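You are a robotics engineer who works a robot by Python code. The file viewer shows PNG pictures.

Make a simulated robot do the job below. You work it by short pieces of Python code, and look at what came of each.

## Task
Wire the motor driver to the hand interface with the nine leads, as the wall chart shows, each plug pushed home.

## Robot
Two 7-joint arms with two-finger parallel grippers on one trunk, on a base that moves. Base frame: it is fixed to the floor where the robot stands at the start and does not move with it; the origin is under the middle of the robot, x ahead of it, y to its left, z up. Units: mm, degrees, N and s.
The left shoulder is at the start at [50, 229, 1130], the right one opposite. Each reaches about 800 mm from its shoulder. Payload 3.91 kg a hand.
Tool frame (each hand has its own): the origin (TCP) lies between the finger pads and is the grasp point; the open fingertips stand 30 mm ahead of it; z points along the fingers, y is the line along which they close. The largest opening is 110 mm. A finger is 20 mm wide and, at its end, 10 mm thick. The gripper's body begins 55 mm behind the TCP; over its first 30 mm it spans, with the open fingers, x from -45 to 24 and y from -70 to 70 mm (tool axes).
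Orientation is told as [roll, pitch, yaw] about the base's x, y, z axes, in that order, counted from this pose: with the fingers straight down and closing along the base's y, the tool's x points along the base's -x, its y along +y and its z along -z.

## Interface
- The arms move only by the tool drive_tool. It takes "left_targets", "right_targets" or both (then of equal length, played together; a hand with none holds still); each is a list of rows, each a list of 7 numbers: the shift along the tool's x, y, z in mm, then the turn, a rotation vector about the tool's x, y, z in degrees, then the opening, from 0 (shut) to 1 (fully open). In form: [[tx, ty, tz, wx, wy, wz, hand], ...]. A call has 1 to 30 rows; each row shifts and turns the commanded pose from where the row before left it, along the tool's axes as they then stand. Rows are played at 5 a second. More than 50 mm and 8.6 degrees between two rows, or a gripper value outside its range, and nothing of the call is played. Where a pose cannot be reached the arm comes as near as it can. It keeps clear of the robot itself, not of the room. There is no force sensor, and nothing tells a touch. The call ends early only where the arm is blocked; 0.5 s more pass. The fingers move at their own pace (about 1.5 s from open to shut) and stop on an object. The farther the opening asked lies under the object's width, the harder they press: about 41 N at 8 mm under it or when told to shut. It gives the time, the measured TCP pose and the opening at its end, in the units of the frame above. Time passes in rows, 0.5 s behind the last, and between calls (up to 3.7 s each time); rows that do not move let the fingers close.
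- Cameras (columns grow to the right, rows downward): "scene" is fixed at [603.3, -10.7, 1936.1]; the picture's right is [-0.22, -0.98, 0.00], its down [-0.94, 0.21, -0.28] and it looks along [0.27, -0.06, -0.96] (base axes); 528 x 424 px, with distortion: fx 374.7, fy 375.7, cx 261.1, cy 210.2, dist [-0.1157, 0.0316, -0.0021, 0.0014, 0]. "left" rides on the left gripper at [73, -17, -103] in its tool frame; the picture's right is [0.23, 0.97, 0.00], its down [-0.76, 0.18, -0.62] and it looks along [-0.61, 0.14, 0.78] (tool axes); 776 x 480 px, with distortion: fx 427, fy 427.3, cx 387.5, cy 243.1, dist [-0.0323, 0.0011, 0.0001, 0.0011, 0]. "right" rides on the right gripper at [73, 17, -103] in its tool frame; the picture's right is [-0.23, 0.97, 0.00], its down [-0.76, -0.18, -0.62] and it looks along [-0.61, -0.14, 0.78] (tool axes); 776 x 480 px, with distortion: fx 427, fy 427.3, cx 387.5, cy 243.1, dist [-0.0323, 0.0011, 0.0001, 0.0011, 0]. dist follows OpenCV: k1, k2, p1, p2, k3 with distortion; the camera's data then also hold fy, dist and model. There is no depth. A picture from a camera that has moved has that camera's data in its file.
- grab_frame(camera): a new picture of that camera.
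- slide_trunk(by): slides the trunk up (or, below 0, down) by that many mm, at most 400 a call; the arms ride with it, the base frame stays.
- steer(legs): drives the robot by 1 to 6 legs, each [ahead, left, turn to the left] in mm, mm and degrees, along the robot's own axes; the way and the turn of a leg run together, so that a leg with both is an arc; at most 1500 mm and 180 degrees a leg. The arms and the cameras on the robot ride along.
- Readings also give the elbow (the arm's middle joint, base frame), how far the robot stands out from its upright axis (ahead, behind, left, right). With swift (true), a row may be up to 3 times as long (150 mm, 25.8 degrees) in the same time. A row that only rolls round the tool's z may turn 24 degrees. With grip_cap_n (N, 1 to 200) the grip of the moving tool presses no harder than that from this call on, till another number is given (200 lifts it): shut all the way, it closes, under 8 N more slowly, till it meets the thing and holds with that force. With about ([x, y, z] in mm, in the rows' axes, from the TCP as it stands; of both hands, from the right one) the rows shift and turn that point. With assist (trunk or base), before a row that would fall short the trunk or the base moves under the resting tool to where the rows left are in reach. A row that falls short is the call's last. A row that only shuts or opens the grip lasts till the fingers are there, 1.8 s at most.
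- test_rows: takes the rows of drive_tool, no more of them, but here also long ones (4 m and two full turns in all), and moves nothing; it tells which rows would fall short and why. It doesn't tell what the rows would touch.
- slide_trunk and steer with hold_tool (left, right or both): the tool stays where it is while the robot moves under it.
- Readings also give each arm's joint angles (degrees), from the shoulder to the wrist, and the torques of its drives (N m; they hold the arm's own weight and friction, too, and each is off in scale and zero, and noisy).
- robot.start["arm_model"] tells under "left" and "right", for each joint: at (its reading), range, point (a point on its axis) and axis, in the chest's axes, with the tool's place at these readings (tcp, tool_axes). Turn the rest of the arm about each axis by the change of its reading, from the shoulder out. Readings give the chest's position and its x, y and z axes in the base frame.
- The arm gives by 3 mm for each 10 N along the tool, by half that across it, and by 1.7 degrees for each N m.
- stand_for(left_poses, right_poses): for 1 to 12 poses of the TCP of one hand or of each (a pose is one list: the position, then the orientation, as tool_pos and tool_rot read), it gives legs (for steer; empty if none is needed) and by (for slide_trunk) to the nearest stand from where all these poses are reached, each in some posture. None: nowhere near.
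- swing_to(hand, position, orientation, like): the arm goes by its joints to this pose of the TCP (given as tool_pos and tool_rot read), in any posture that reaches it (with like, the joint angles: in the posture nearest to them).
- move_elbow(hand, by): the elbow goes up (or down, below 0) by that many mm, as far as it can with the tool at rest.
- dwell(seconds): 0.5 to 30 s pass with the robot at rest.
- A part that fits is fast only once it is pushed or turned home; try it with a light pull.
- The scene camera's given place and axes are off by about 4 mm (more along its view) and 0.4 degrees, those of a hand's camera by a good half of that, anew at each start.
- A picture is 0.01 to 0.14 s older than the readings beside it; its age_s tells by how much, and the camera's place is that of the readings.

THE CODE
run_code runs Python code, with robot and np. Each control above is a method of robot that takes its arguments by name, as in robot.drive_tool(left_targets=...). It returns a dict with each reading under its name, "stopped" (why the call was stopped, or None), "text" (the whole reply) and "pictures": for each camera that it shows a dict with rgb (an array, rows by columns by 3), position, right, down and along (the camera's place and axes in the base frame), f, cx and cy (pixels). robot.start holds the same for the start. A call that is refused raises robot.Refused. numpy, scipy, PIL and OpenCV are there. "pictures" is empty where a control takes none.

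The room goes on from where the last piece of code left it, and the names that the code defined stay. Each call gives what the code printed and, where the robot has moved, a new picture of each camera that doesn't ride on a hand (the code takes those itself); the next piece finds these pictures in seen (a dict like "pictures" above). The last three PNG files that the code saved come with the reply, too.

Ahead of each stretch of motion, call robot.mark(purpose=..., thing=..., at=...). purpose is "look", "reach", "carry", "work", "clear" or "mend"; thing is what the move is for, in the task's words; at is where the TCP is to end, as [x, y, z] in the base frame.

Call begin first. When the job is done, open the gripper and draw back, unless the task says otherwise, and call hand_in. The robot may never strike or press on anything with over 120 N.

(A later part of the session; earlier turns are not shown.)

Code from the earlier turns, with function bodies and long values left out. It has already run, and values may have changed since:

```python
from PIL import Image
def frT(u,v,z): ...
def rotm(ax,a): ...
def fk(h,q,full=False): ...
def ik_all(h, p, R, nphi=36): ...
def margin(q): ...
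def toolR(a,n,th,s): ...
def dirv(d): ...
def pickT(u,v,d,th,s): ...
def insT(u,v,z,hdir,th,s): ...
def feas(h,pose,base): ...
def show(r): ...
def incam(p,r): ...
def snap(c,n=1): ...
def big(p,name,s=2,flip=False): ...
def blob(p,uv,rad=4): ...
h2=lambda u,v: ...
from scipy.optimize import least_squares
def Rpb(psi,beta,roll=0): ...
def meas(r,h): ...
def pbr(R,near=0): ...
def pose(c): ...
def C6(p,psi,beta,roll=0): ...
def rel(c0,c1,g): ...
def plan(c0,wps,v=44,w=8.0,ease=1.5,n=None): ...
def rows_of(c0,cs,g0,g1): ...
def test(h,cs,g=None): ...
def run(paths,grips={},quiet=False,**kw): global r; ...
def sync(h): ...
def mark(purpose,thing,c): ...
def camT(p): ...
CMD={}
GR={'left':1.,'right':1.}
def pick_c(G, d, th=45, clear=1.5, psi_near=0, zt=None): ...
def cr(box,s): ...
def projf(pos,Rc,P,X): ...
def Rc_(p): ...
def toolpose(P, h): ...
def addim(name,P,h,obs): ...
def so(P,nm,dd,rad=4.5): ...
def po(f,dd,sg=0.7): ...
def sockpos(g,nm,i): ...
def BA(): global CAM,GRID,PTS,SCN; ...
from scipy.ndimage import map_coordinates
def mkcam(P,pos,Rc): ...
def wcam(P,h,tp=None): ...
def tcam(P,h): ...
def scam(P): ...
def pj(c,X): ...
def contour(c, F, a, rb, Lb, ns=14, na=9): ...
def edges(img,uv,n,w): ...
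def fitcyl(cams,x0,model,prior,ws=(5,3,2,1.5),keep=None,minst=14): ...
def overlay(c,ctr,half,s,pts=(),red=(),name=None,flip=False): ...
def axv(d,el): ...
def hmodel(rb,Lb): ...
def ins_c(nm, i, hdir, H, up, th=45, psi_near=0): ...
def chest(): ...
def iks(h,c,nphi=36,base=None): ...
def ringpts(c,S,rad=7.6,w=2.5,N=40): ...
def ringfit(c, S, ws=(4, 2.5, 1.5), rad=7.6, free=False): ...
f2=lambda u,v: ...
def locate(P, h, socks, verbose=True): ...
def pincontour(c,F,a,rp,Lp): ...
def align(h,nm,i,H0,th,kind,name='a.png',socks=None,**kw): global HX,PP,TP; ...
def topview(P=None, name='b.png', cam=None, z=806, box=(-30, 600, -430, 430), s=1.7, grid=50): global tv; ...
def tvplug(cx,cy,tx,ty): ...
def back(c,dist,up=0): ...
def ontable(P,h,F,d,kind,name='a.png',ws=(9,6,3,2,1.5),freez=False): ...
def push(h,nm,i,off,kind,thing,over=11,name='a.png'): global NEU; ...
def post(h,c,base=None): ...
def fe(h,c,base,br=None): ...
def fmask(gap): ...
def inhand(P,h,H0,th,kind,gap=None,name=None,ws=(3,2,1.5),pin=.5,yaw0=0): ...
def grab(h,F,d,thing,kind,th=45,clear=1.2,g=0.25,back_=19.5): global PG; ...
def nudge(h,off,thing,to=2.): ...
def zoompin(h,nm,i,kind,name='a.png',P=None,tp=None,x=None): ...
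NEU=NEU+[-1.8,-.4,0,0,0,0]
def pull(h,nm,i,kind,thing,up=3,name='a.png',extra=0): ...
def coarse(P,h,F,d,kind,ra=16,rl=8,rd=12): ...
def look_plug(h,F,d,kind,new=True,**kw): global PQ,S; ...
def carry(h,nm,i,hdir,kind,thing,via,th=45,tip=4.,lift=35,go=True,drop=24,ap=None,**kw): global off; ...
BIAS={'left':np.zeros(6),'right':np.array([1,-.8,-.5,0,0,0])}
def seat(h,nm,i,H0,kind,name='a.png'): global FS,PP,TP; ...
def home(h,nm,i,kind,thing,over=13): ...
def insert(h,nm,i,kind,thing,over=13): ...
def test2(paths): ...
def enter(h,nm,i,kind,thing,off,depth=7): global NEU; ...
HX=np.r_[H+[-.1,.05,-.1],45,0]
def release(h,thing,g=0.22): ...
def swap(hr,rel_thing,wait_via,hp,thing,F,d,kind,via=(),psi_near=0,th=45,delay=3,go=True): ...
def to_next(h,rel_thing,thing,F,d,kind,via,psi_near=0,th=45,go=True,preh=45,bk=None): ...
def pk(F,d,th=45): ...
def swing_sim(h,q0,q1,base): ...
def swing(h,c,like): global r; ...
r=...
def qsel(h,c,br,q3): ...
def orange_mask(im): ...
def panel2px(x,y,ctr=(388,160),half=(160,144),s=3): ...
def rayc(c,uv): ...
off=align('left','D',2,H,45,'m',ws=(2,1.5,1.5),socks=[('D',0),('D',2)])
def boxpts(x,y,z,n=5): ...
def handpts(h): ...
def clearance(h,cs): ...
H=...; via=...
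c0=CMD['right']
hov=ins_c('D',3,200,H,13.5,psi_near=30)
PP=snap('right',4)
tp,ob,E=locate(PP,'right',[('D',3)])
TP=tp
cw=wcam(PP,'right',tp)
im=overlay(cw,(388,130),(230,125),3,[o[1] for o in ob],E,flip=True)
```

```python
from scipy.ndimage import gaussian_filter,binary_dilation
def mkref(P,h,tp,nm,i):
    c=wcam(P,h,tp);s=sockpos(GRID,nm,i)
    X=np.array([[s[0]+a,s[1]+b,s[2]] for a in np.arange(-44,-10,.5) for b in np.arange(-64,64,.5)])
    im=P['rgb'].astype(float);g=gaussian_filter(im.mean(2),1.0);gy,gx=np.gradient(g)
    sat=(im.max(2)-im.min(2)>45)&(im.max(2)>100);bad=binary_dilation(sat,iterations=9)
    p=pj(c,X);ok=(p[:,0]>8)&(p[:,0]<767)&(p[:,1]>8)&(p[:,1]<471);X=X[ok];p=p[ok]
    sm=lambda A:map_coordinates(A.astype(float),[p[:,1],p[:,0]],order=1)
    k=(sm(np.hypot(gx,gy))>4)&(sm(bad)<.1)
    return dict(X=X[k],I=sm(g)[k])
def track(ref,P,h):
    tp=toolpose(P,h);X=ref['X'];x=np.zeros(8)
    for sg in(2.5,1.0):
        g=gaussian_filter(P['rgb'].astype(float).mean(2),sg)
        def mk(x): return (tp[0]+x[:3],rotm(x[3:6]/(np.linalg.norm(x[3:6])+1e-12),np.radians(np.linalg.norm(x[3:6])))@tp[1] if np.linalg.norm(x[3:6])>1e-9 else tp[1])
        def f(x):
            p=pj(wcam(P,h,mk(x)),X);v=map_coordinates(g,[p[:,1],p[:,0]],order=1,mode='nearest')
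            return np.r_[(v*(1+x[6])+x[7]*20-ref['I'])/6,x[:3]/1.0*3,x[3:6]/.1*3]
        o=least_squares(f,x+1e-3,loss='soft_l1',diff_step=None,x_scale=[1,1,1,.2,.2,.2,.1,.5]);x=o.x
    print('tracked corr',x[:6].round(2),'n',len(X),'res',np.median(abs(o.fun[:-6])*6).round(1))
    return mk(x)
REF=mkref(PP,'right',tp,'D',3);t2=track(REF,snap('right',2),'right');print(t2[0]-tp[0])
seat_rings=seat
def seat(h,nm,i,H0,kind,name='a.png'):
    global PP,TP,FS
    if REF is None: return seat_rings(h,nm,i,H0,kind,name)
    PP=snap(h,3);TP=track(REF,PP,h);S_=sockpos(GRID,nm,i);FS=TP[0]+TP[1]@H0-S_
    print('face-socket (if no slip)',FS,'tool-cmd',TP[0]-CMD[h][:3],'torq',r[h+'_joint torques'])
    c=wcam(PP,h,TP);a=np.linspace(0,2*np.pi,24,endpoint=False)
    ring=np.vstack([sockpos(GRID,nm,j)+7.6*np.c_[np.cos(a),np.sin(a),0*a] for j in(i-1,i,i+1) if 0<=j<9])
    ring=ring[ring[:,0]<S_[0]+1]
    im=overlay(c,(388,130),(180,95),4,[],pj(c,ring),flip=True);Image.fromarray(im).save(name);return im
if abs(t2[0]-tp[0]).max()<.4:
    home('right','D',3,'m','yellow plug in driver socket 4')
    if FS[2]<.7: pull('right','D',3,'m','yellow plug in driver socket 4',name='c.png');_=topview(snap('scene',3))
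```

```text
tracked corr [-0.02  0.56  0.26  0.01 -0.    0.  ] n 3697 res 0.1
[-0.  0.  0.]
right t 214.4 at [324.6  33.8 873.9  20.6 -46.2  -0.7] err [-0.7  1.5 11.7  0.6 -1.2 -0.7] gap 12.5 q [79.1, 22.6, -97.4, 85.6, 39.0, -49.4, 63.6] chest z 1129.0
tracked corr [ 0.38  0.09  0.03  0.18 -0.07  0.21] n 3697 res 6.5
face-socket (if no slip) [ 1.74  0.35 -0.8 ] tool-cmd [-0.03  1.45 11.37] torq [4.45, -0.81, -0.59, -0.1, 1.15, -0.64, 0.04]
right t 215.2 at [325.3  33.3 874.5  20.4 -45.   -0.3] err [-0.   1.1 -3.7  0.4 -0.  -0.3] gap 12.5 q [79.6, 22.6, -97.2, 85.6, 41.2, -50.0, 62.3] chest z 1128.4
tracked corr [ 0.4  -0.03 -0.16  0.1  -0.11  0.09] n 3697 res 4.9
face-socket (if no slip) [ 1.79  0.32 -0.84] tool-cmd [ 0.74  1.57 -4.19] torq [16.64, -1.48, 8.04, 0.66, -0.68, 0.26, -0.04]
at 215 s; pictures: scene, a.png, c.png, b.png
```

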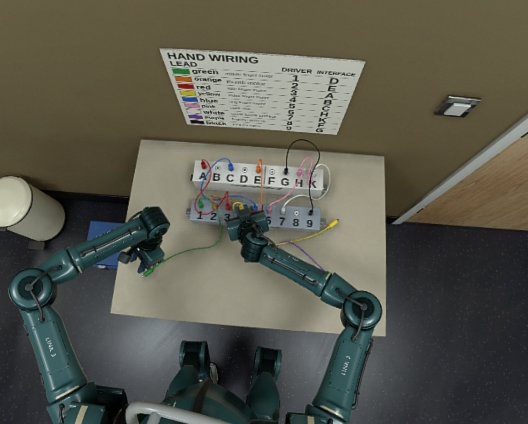

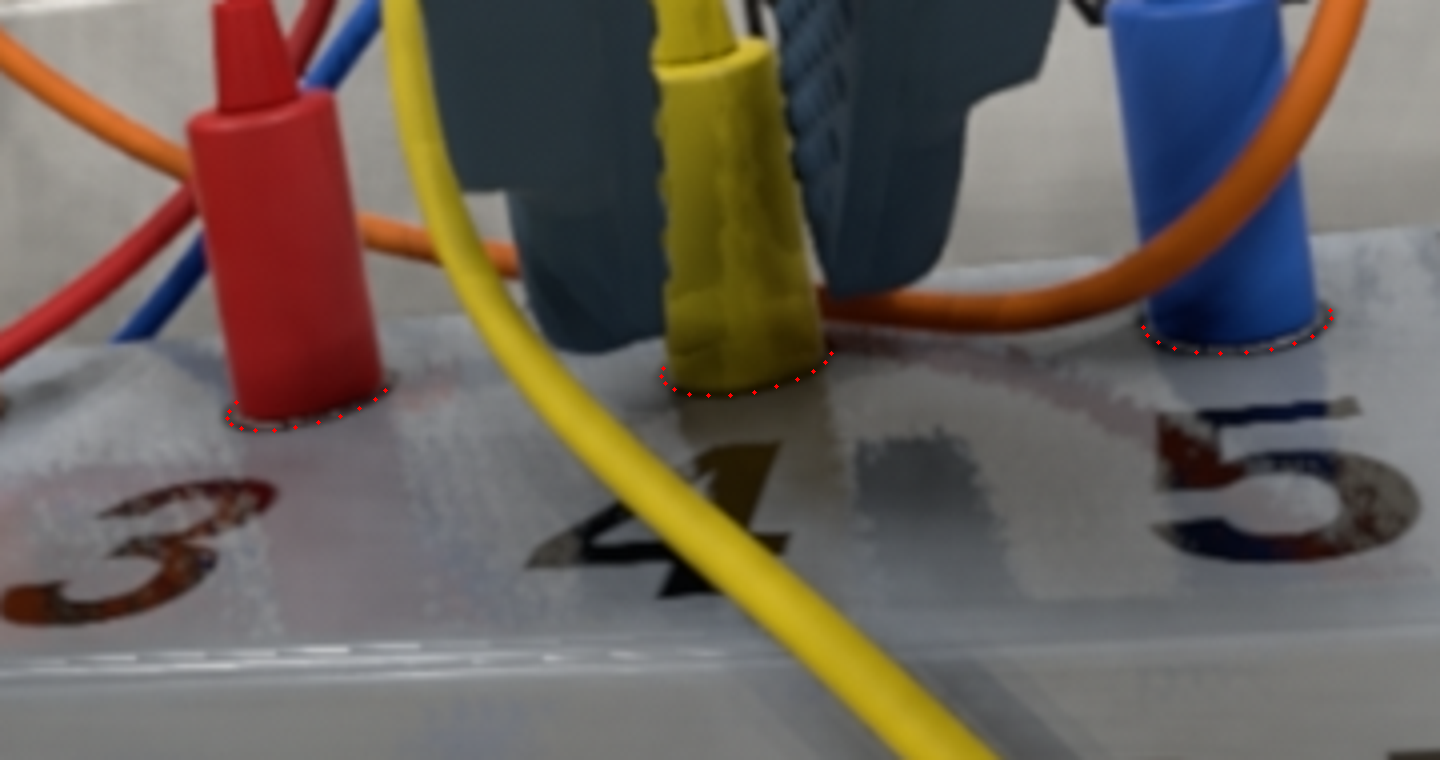

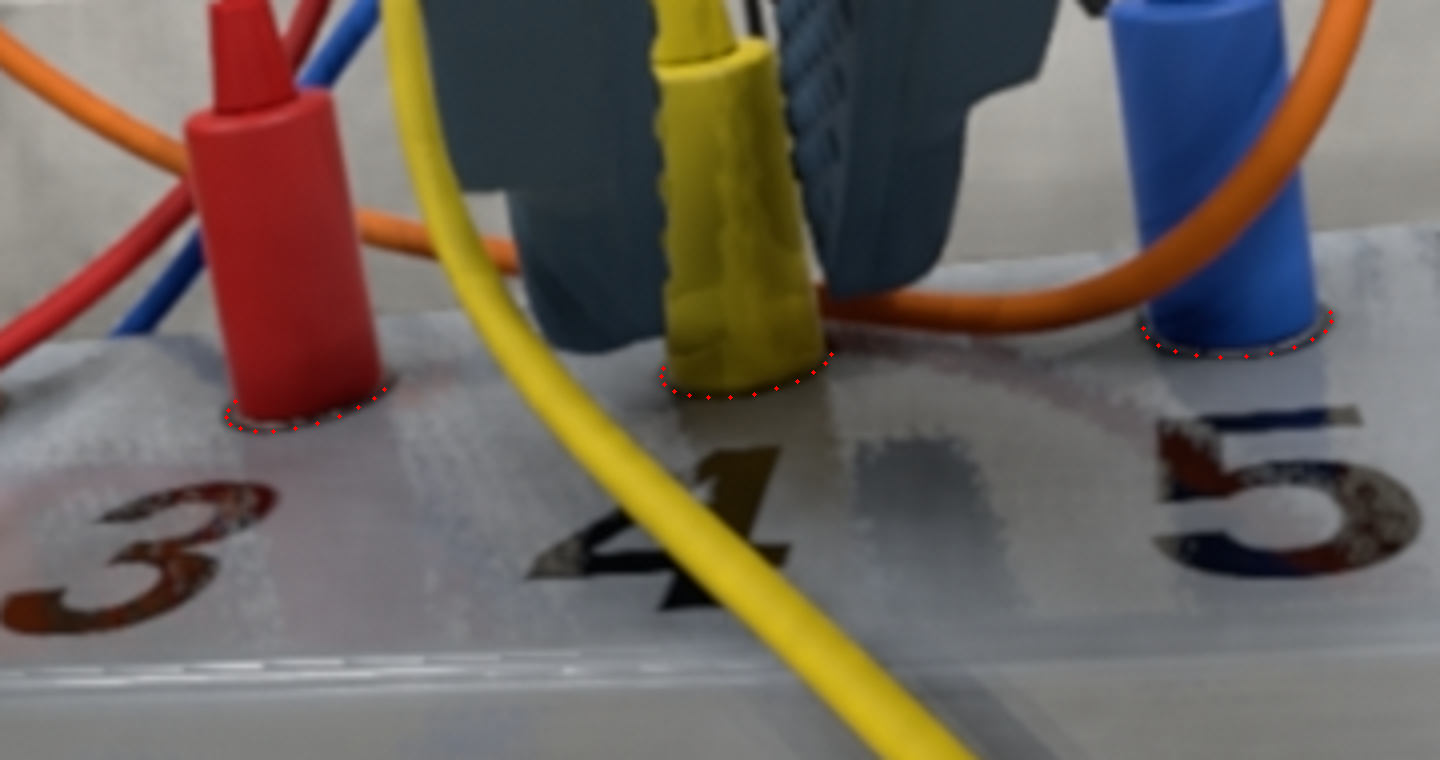

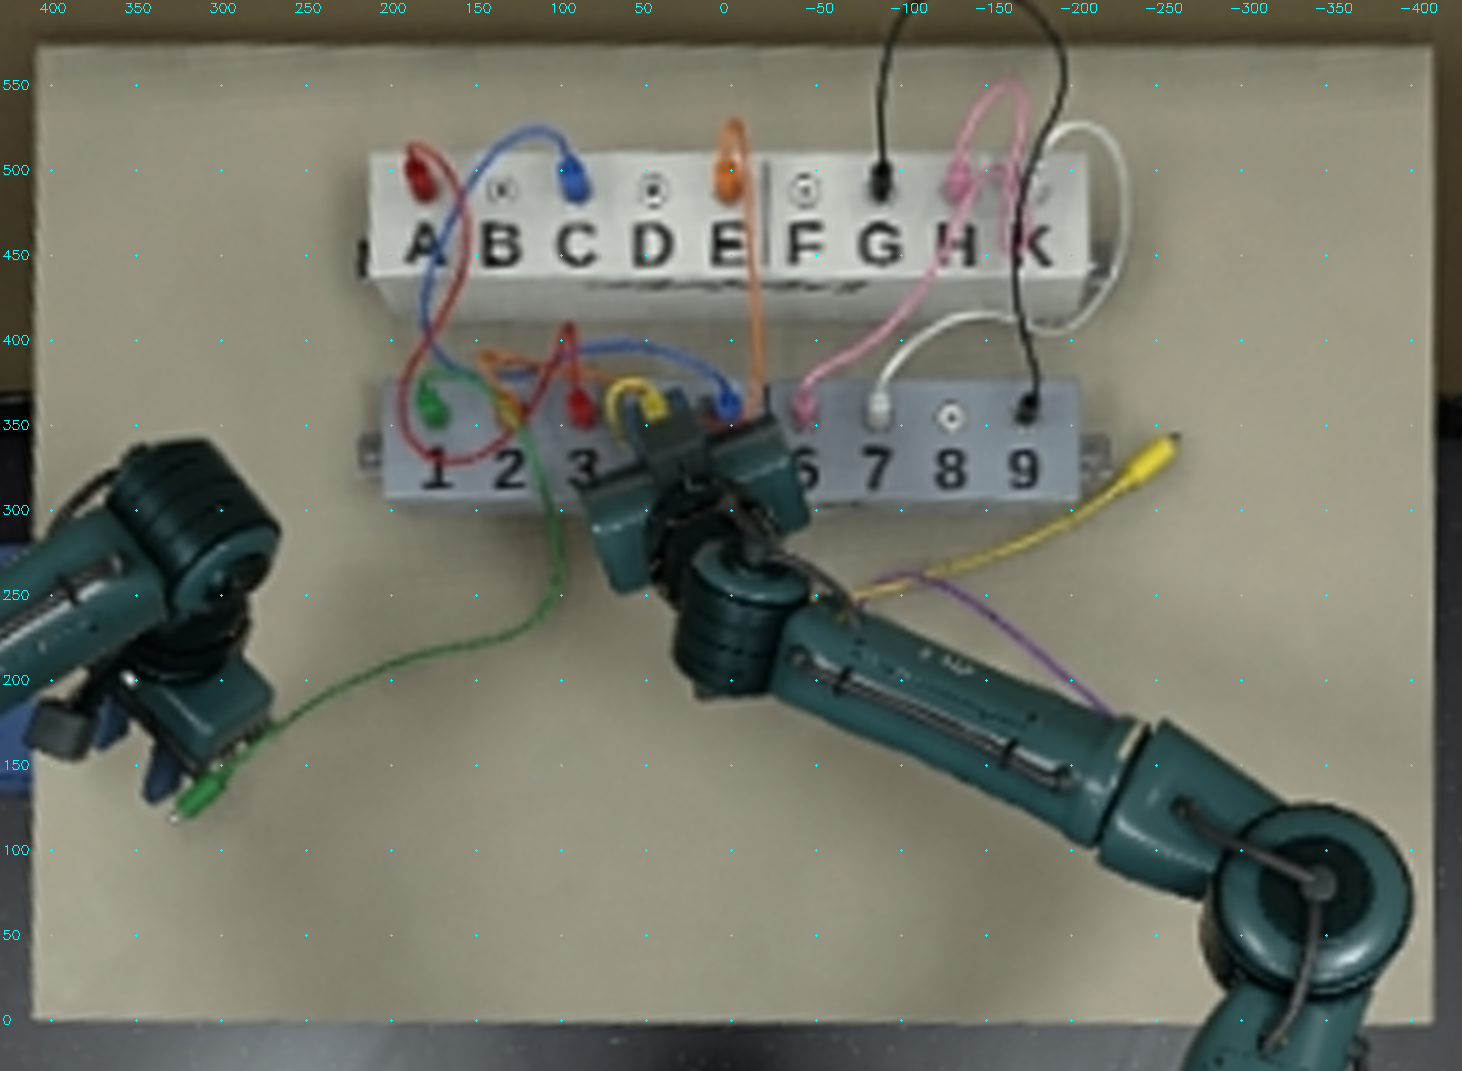

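```python
REF=None
pU=pk([118,-313],-126);print(pU,post('right',pU))
apU=pU+[18,22,105,-2,-9,0]
cs=plan(NEU,[back(NEU,45,5),C6([235,-100,975],34,-8),apU]);t=test('right',[NEU]+list(cs)+[pU+[0,0,45,0,0,0],pU]);clearance('right',cs)
if 'every row' in t['text']:
    release('right','yellow plug in driver socket 4');mark('reach','purple lead, first plug',pU)
    run({'right':cs},{'right':[GR['right']]*3+[.27]*(len(cs)-3)})
    P=snap('right',2);big(P,'a.png',1.6);S=snap('scene',4);_=topview(S)
```

```text
[ 137.77 -285.78  829.78   54.     45.      0.  ]  + - - [91, 38, -123, 84, -92, 103, 172]
          - - - [91, 38, -123, 84, 88, -103, -8]
test right 17 every row is in reach
clearance [('D5', (57, 0)), ('D6', (61, 0)), ('D4', (66, 0)), ('driver', (71, 0))]
right t 219.9 at [ 155.2 -263.3  933.    52.1   36.    -0.3] err [-0.6  0.5 -1.8  0.1  0.  -0.3] gap 29.5 q [104.1, 41.5, -118.0, 89.9, 95.7, -107.4, -8.4] chest z 1126.1
at 220 s; pictures: scene, a.png, b.png
```

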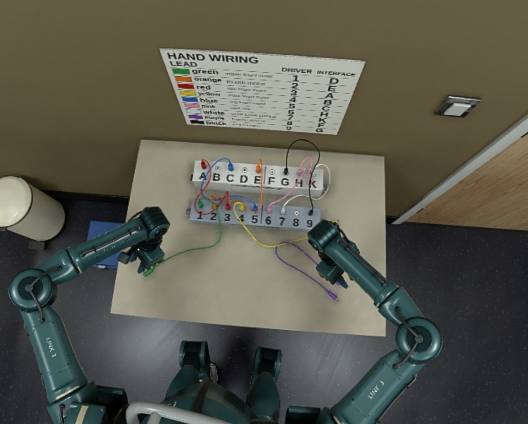

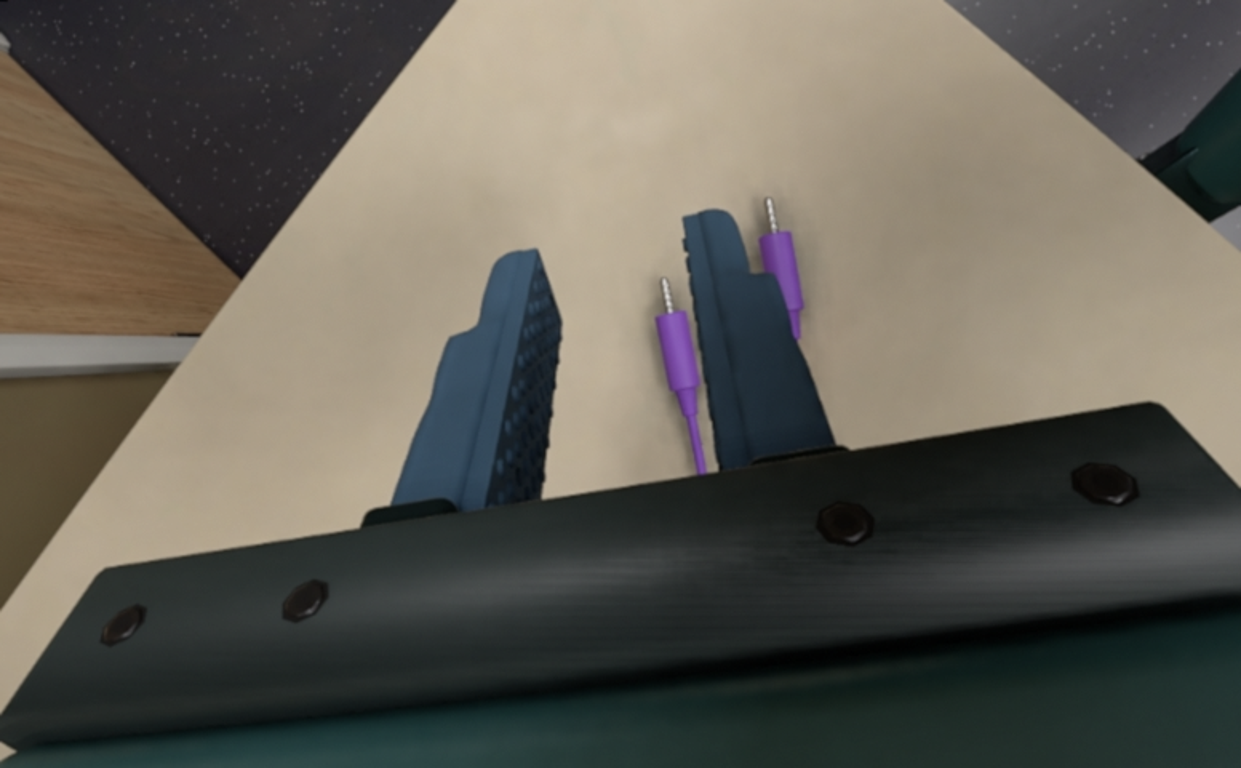

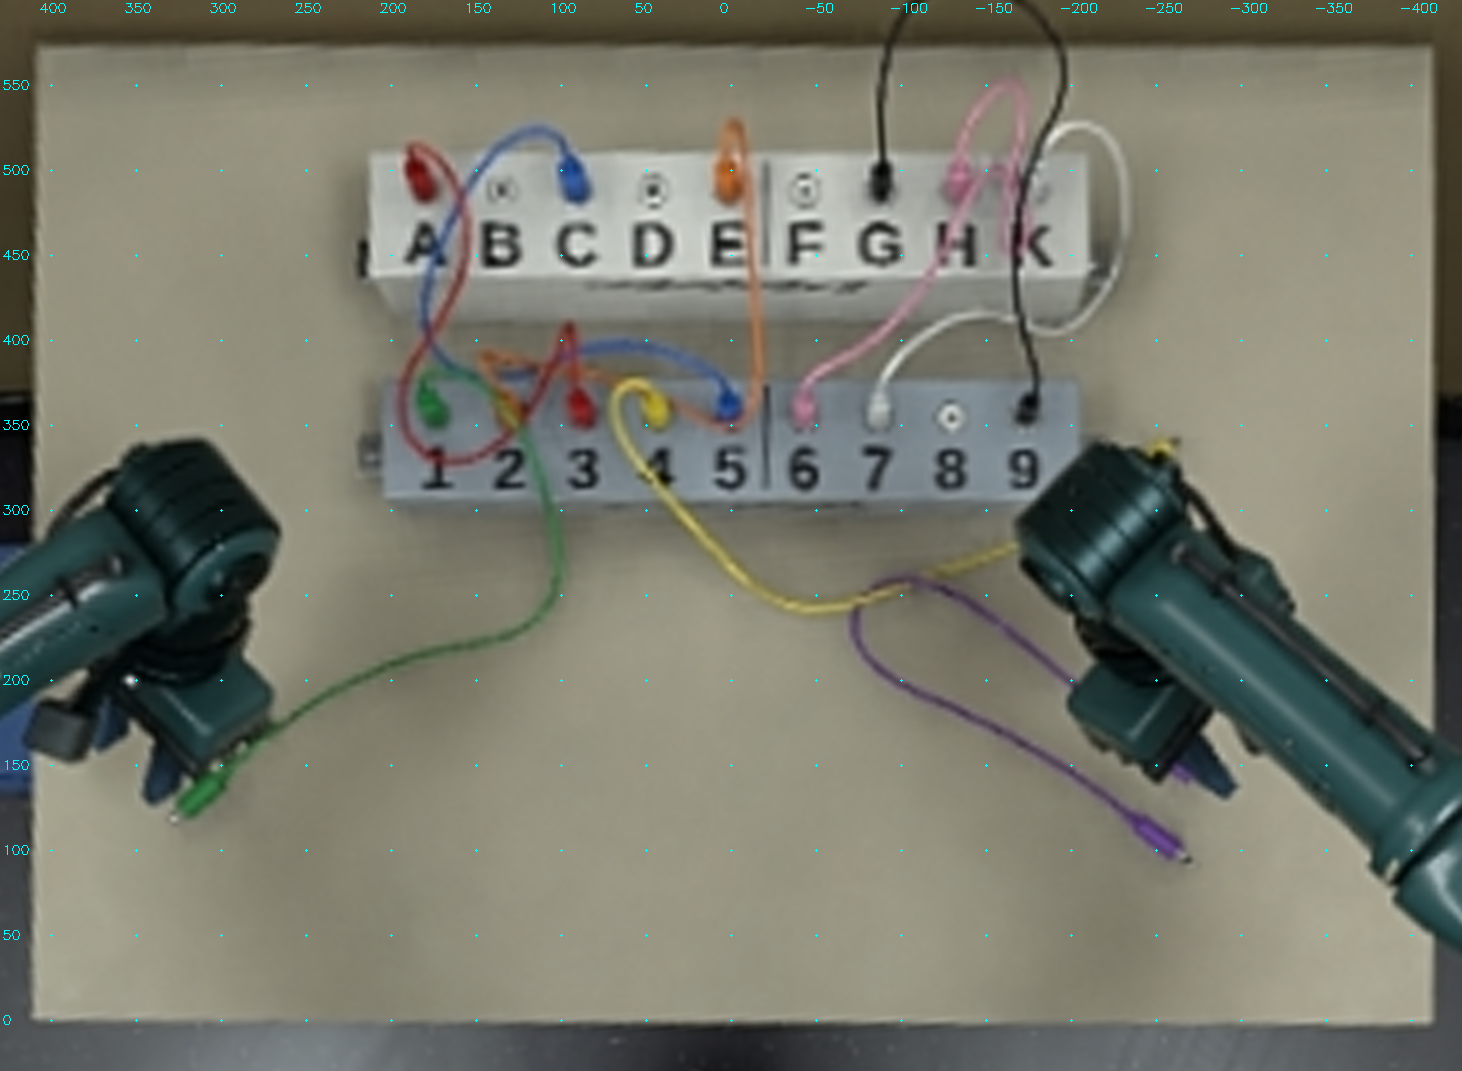

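```python
cw=wcam(P,'right')
def onplane(c,uv,z,x0): return np.r_[least_squares(lambda w:pj(c,[np.r_[w,z]])[0]-np.array(uv),x0).x,z]
Fa=onplane(cw,(671/1.6,317/1.6),805.85,[130,-280]);Fb=onplane(cw,(684/1.6,386/1.6),805.85,[130,-280])
d=np.degrees(np.arctan2(*(Fa-Fb)[1::-1]));print(Fa,d)
F,d,info=look_plug('right',Fa,d,'s');U2=(F,d)
pU=pk(F,d);print(pU,post('right',pU))
_=topview(snap('scene',8),name='b.png',box=(180,330,-200,20),s=6,grid=20)
```

```text
[ 144.85 -270.28  805.85] -127.51008810317119
on table [ 142.99 -270.53 -130.71] {'n': 27, 'med': 0.36, 'out': 4} free z [ 143.03 -270.57 -130.67  805.46] {'n': 27, 'med': 0.37, 'out': 4}
[ 164.93 -245.02  829.78   49.29   45.      0.  ]  + - - -
          - - - [88, 30, -118, 73, 91, -106, -7]
at 220 s; pictures: a.png, b.png
```

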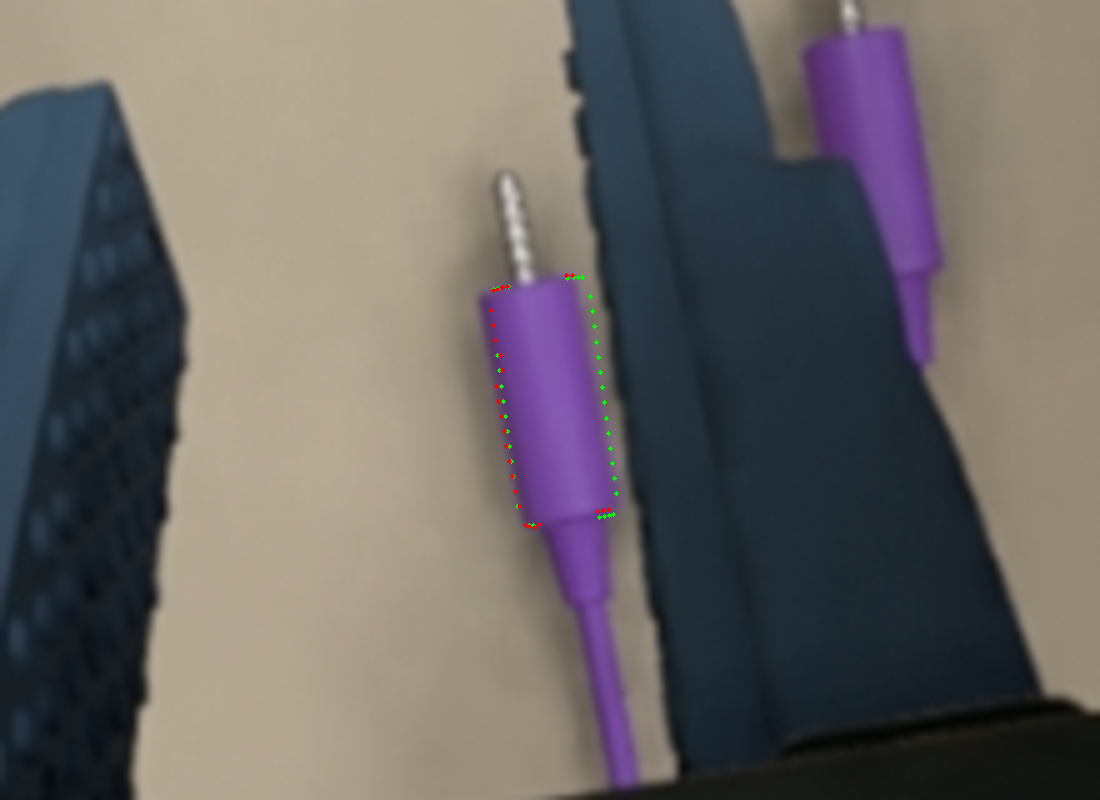

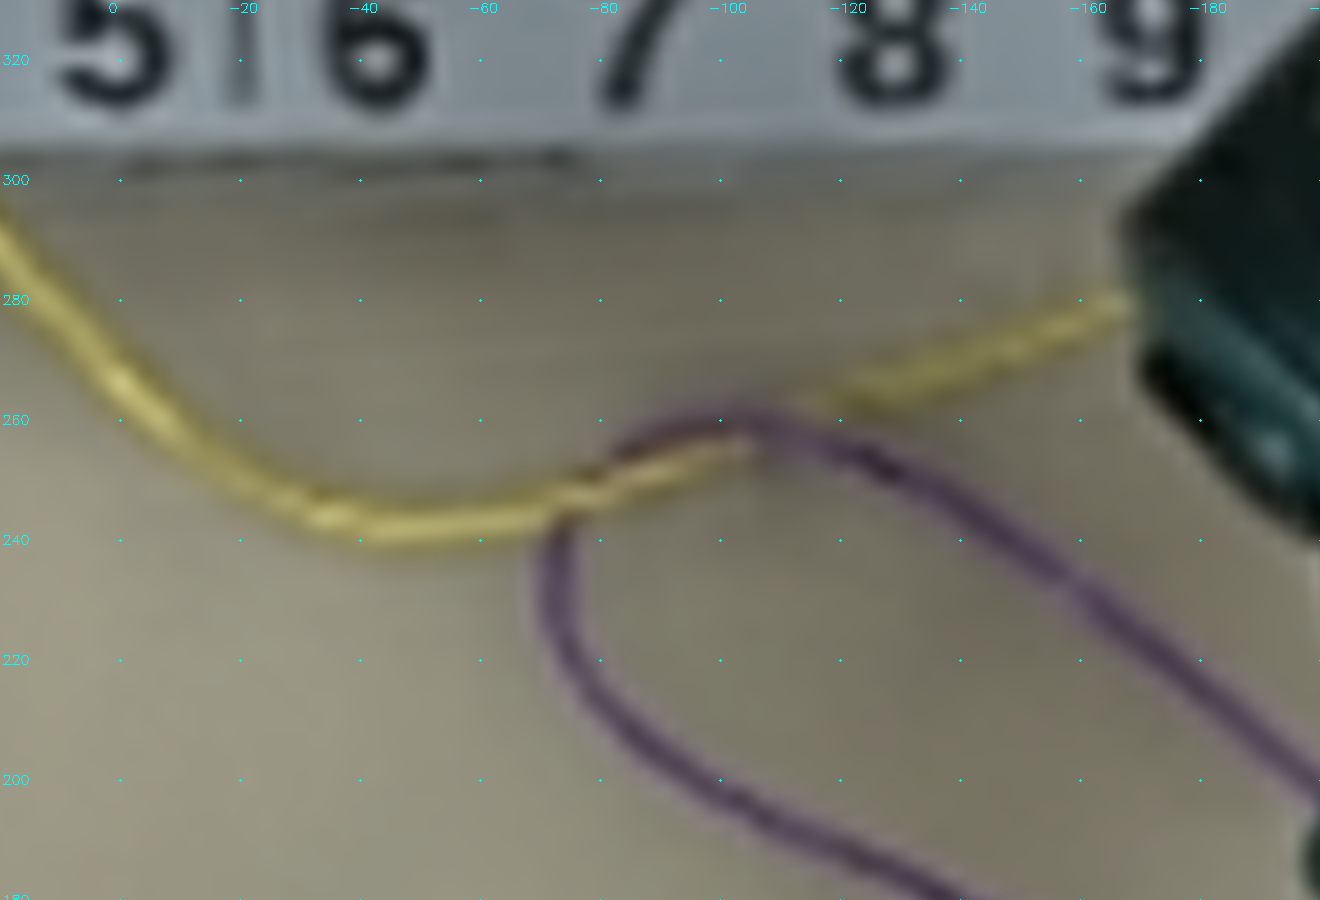

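```python
F=np.r_[144.1,-271.2,805.85];d=-128.8;pU=pk(F,d);pre=pU+[0,0,42,0,0,0]
cs=plan(CMD['right'],[pre]);t=test('right',list(cs)+[pU])
if 'every row' in t['text']:
    mark('reach','purple lead, first plug',pU);run({'right':cs});out=look_plug('right',F,d,'s')
```

```text
test right 4 every row is in reach
right t 221.7 at [ 165.9 -243.7  874.1   51.    44.9   -0.1] err [ 0.7  1.3  2.3 -0.2 -0.1 -0.1] gap 29.5 q [95.1, 30.2, -121.7, 77.7, 95.5, -107.2, -7.4] chest z 1128.5
on table [ 144.39 -271.52 -126.99] {'n': 42, 'med': 0.13, 'out': 1} free z [ 144.33 -271.68 -126.96  805.31] {'n': 42, 'med': 0.14, 'out': 1}
at 222 s; pictures: scene, b.png, a.png
```

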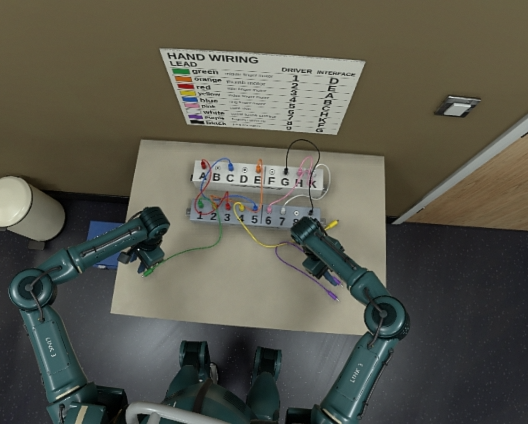

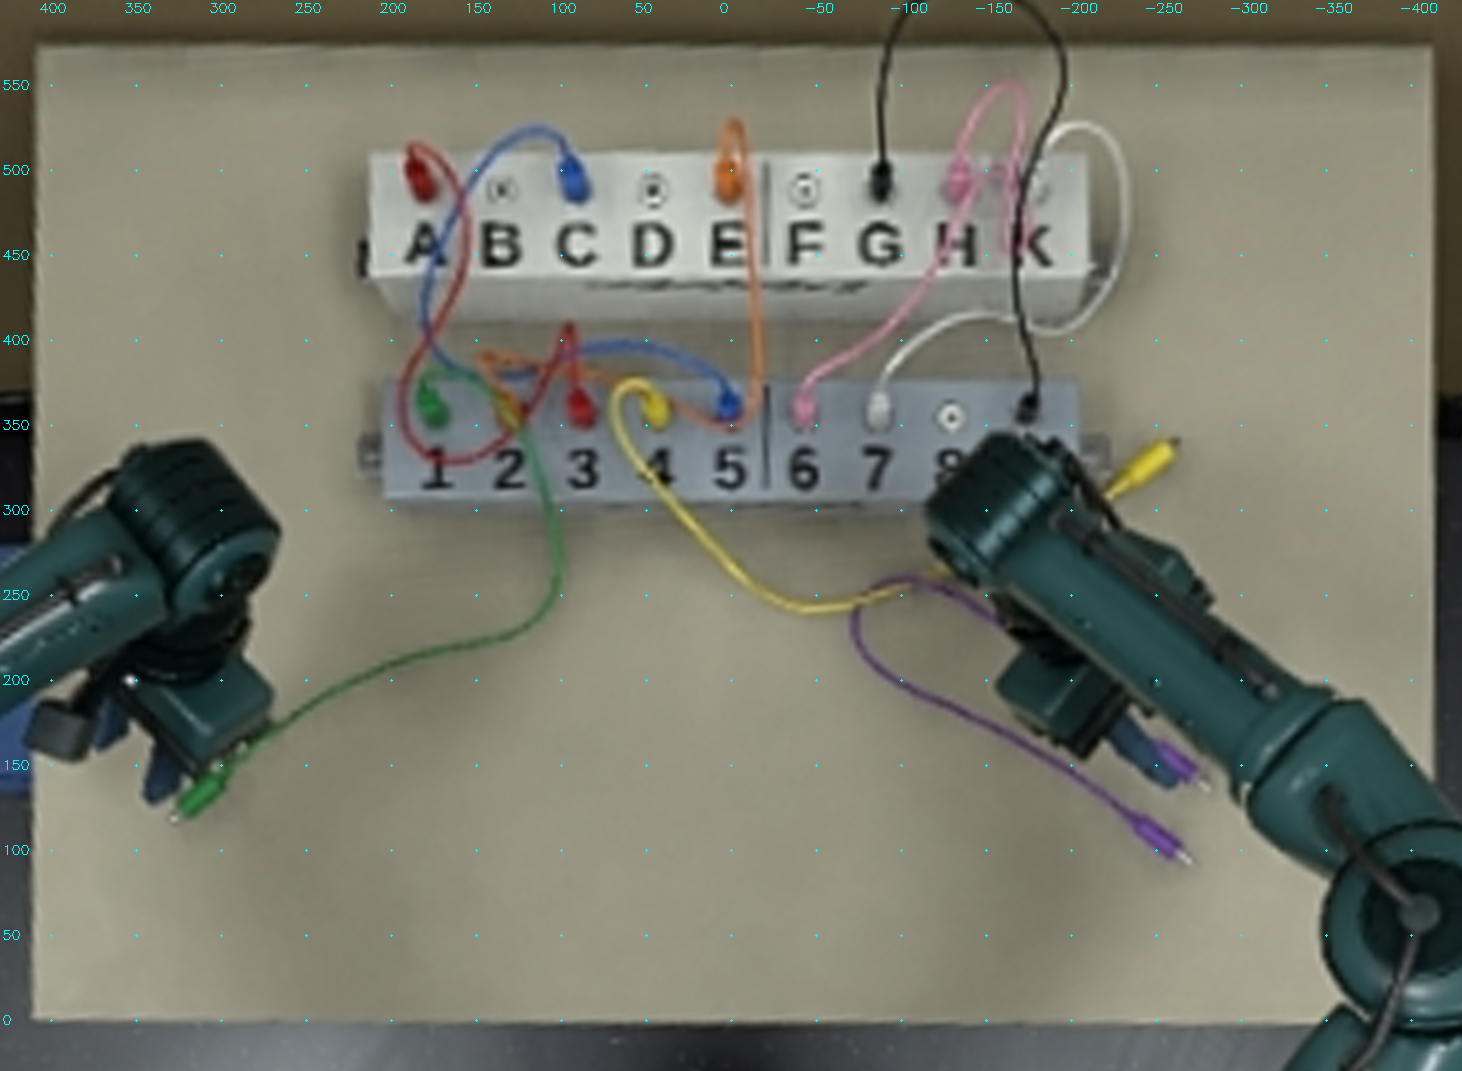

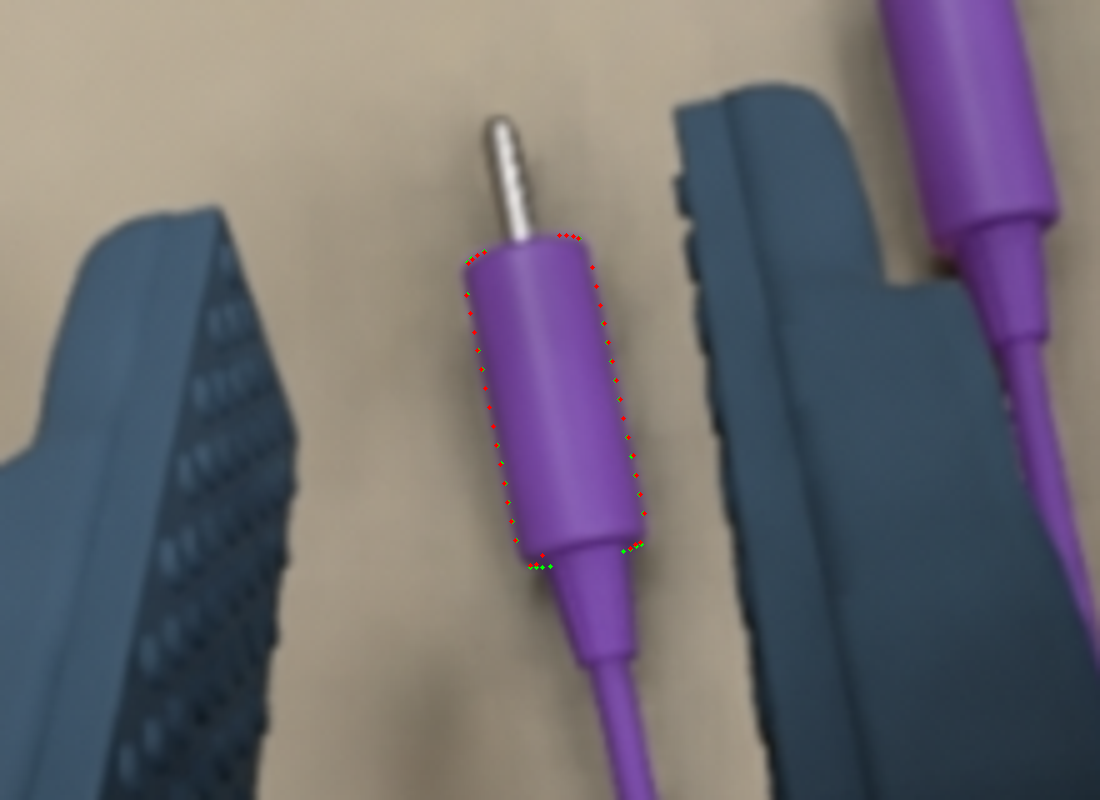

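```python
F,d,info=out
H=grab('right',F,d,'purple lead, first plug','s',clear=1.0,g=.23)
via=[C6([225,-165,945],40,10),C6([335,-70,1000],22,-28)]
BIAS['right']=np.array([1.0,-1.2,0,0,0,0.])
if 9.5<r['right_finger_gap']<11.2: carry('right','I',5,192,'s','purple lead to interface socket F',via,drop=32)
```

```text
right t 223.3 at [ 165.3 -243.7  830.1   53.    45.1    0. ] err [ 0.7  1.   0.8 -0.   0.1  0. ] gap 10.6 q [90.0, 28.5, -122.3, 75.0, 92.3, -103.4, -8.4] chest z 1128.5
H0 [ 7.27  0.   41.07] a,n 34.18365287492737 -23.903559676155016
in hand [ 7.25  0.07 41.06 45.   -2.  ] shift [-0.03  0.07 -2.  ] free depth [-0.06  0.06 -2.23  0.08] n 39 med 0.16
test right 18 every row is in reach
right t 227.3 at [437.6 -49.3 927.2  12.1 -45.2  -0.1] err [-0.3  0.1 -0.3  0.1 -0.2 -0.1] gap 10.5 q [89.7, 18.3, -104.4, 58.4, 67.2, -39.7, 43.7] chest z 1130.0
rings [(('I', 3), 0.15), (('I', 5), 0.15)] corr [-0.28  0.85  0.44 -0.04  0.    0.06] sd [0.22 0.1  0.12] res 0.04
in hand [ 7.2   0.23 41.   45.   -0.68] shift [-0.07  0.16 -0.68] free depth [ 0.39 -0.02 -0.47 -1.19] n 41 med 0.27
tip-socket [ 0.88 -0.21  4.17] face height 18.36 axis [ 0.01 -0.01 -1.  ] tool-cmd [-0.31  0.99 -0.  ] [ 0.2  -0.22 -0.14] torq [16.78, -1.3, 5.3, -1.18, -0.26, 0.36, -0.04]
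at 227 s; pictures: scene, a.png, b.png
```

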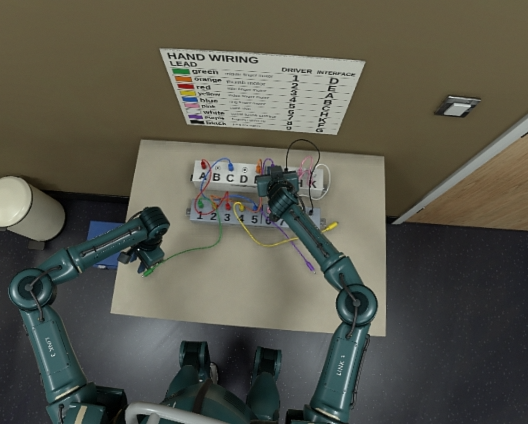

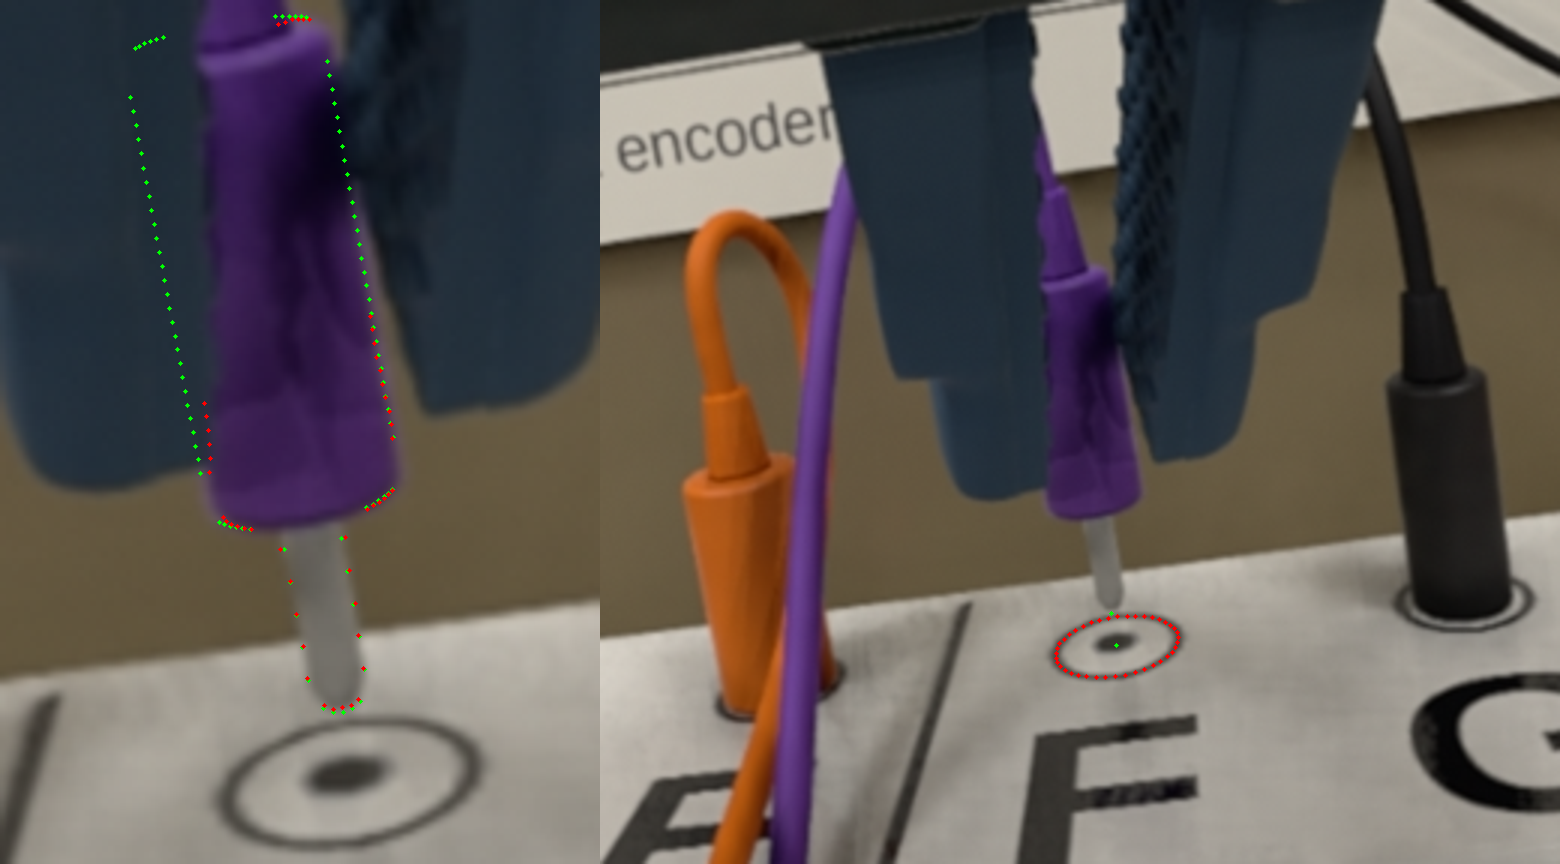

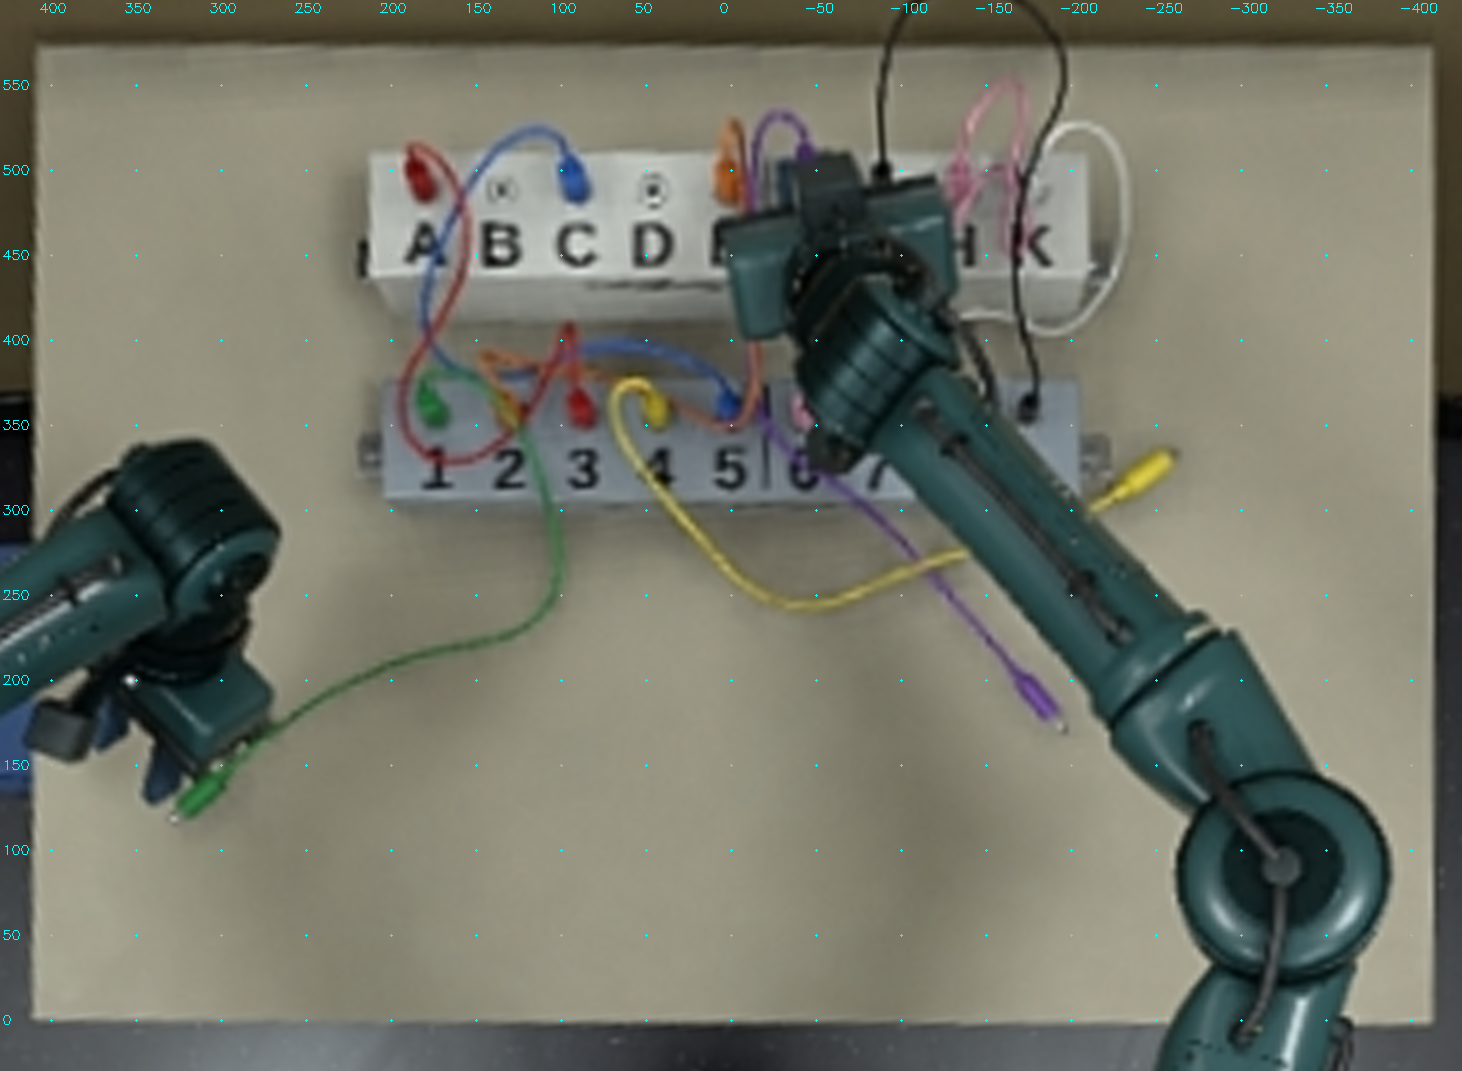

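```python
off=off-0.5*dirv(CMD['right'][3])
print(insert('right','I',5,'s','purple plug in interface socket F'))
```

```text
right t 228.5 at [435.9 -48.4 919.5  12.2 -45.5  -0. ] err [-1.9  0.7  3.1  0.2 -0.5 -0. ] gap 10.5 q [88.7, 18.4, -104.4, 58.5, 65.8, -38.8, 44.7] chest z 1130.0
rings [(('I', 3), 0.15)] corr [-0.3   0.19 -0.4  -0.01  0.01  0.01] sd [0.5  0.35 0.27] res 0.01
face-socket (if no slip) [ 0.23  0.47 10.11] tool-cmd [-0.94  0.99  2.81] torq [14.05, -0.08, 4.35, -1.08, -0.13, 0.1, -0.07]
pin at surface [0.34 0.37 0.35]
depth 4.088689759255271
right t 229.8 at [437.4 -48.1 908.6  12.1 -46.5   0.1] err [-0.4  0.9 12.4  0.1 -1.5  0.1] gap 10.5 q [87.1, 18.1, -104.3, 57.7, 63.5, -37.0, 46.0] chest z 1130.9
rings [(('I', 3), 0.16)] corr [-0.07  0.11 -0.    0.    0.    0.  ] sd [0.49 0.34 0.24] res 0.0
face-socket (if no slip) [1.15 0.67 0.19] tool-cmd [-0.62  1.02 12.63] torq [6.21, -0.46, 0.35, -0.39, 0.42, -0.9, 0.01]
right t 230.5 at [437.5 -48.4 909.8  12.2 -45.2  -0. ] err [-0.3  0.6 -2.4  0.2 -0.2 -0. ] gap 10.5 q [87.5, 18.0, -103.8, 57.6, 65.1, -38.5, 44.3] chest z 1128.9
rings [(('I', 3), 0.15)] corr [-0.15  0.05 -0.31 -0.01  0.01  0.01] sd [0.49 0.34 0.25] res 0.01
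face-socket (if no slip) [0.83 0.46 0.37] tool-cmd [-0.22  1.04 -2.65] torq [17.98, -1.01, 5.83, -1.51, -0.35, 0.3, -0.04]
True
at 231 s; pictures: scene, a.png, c.png, b.png
```

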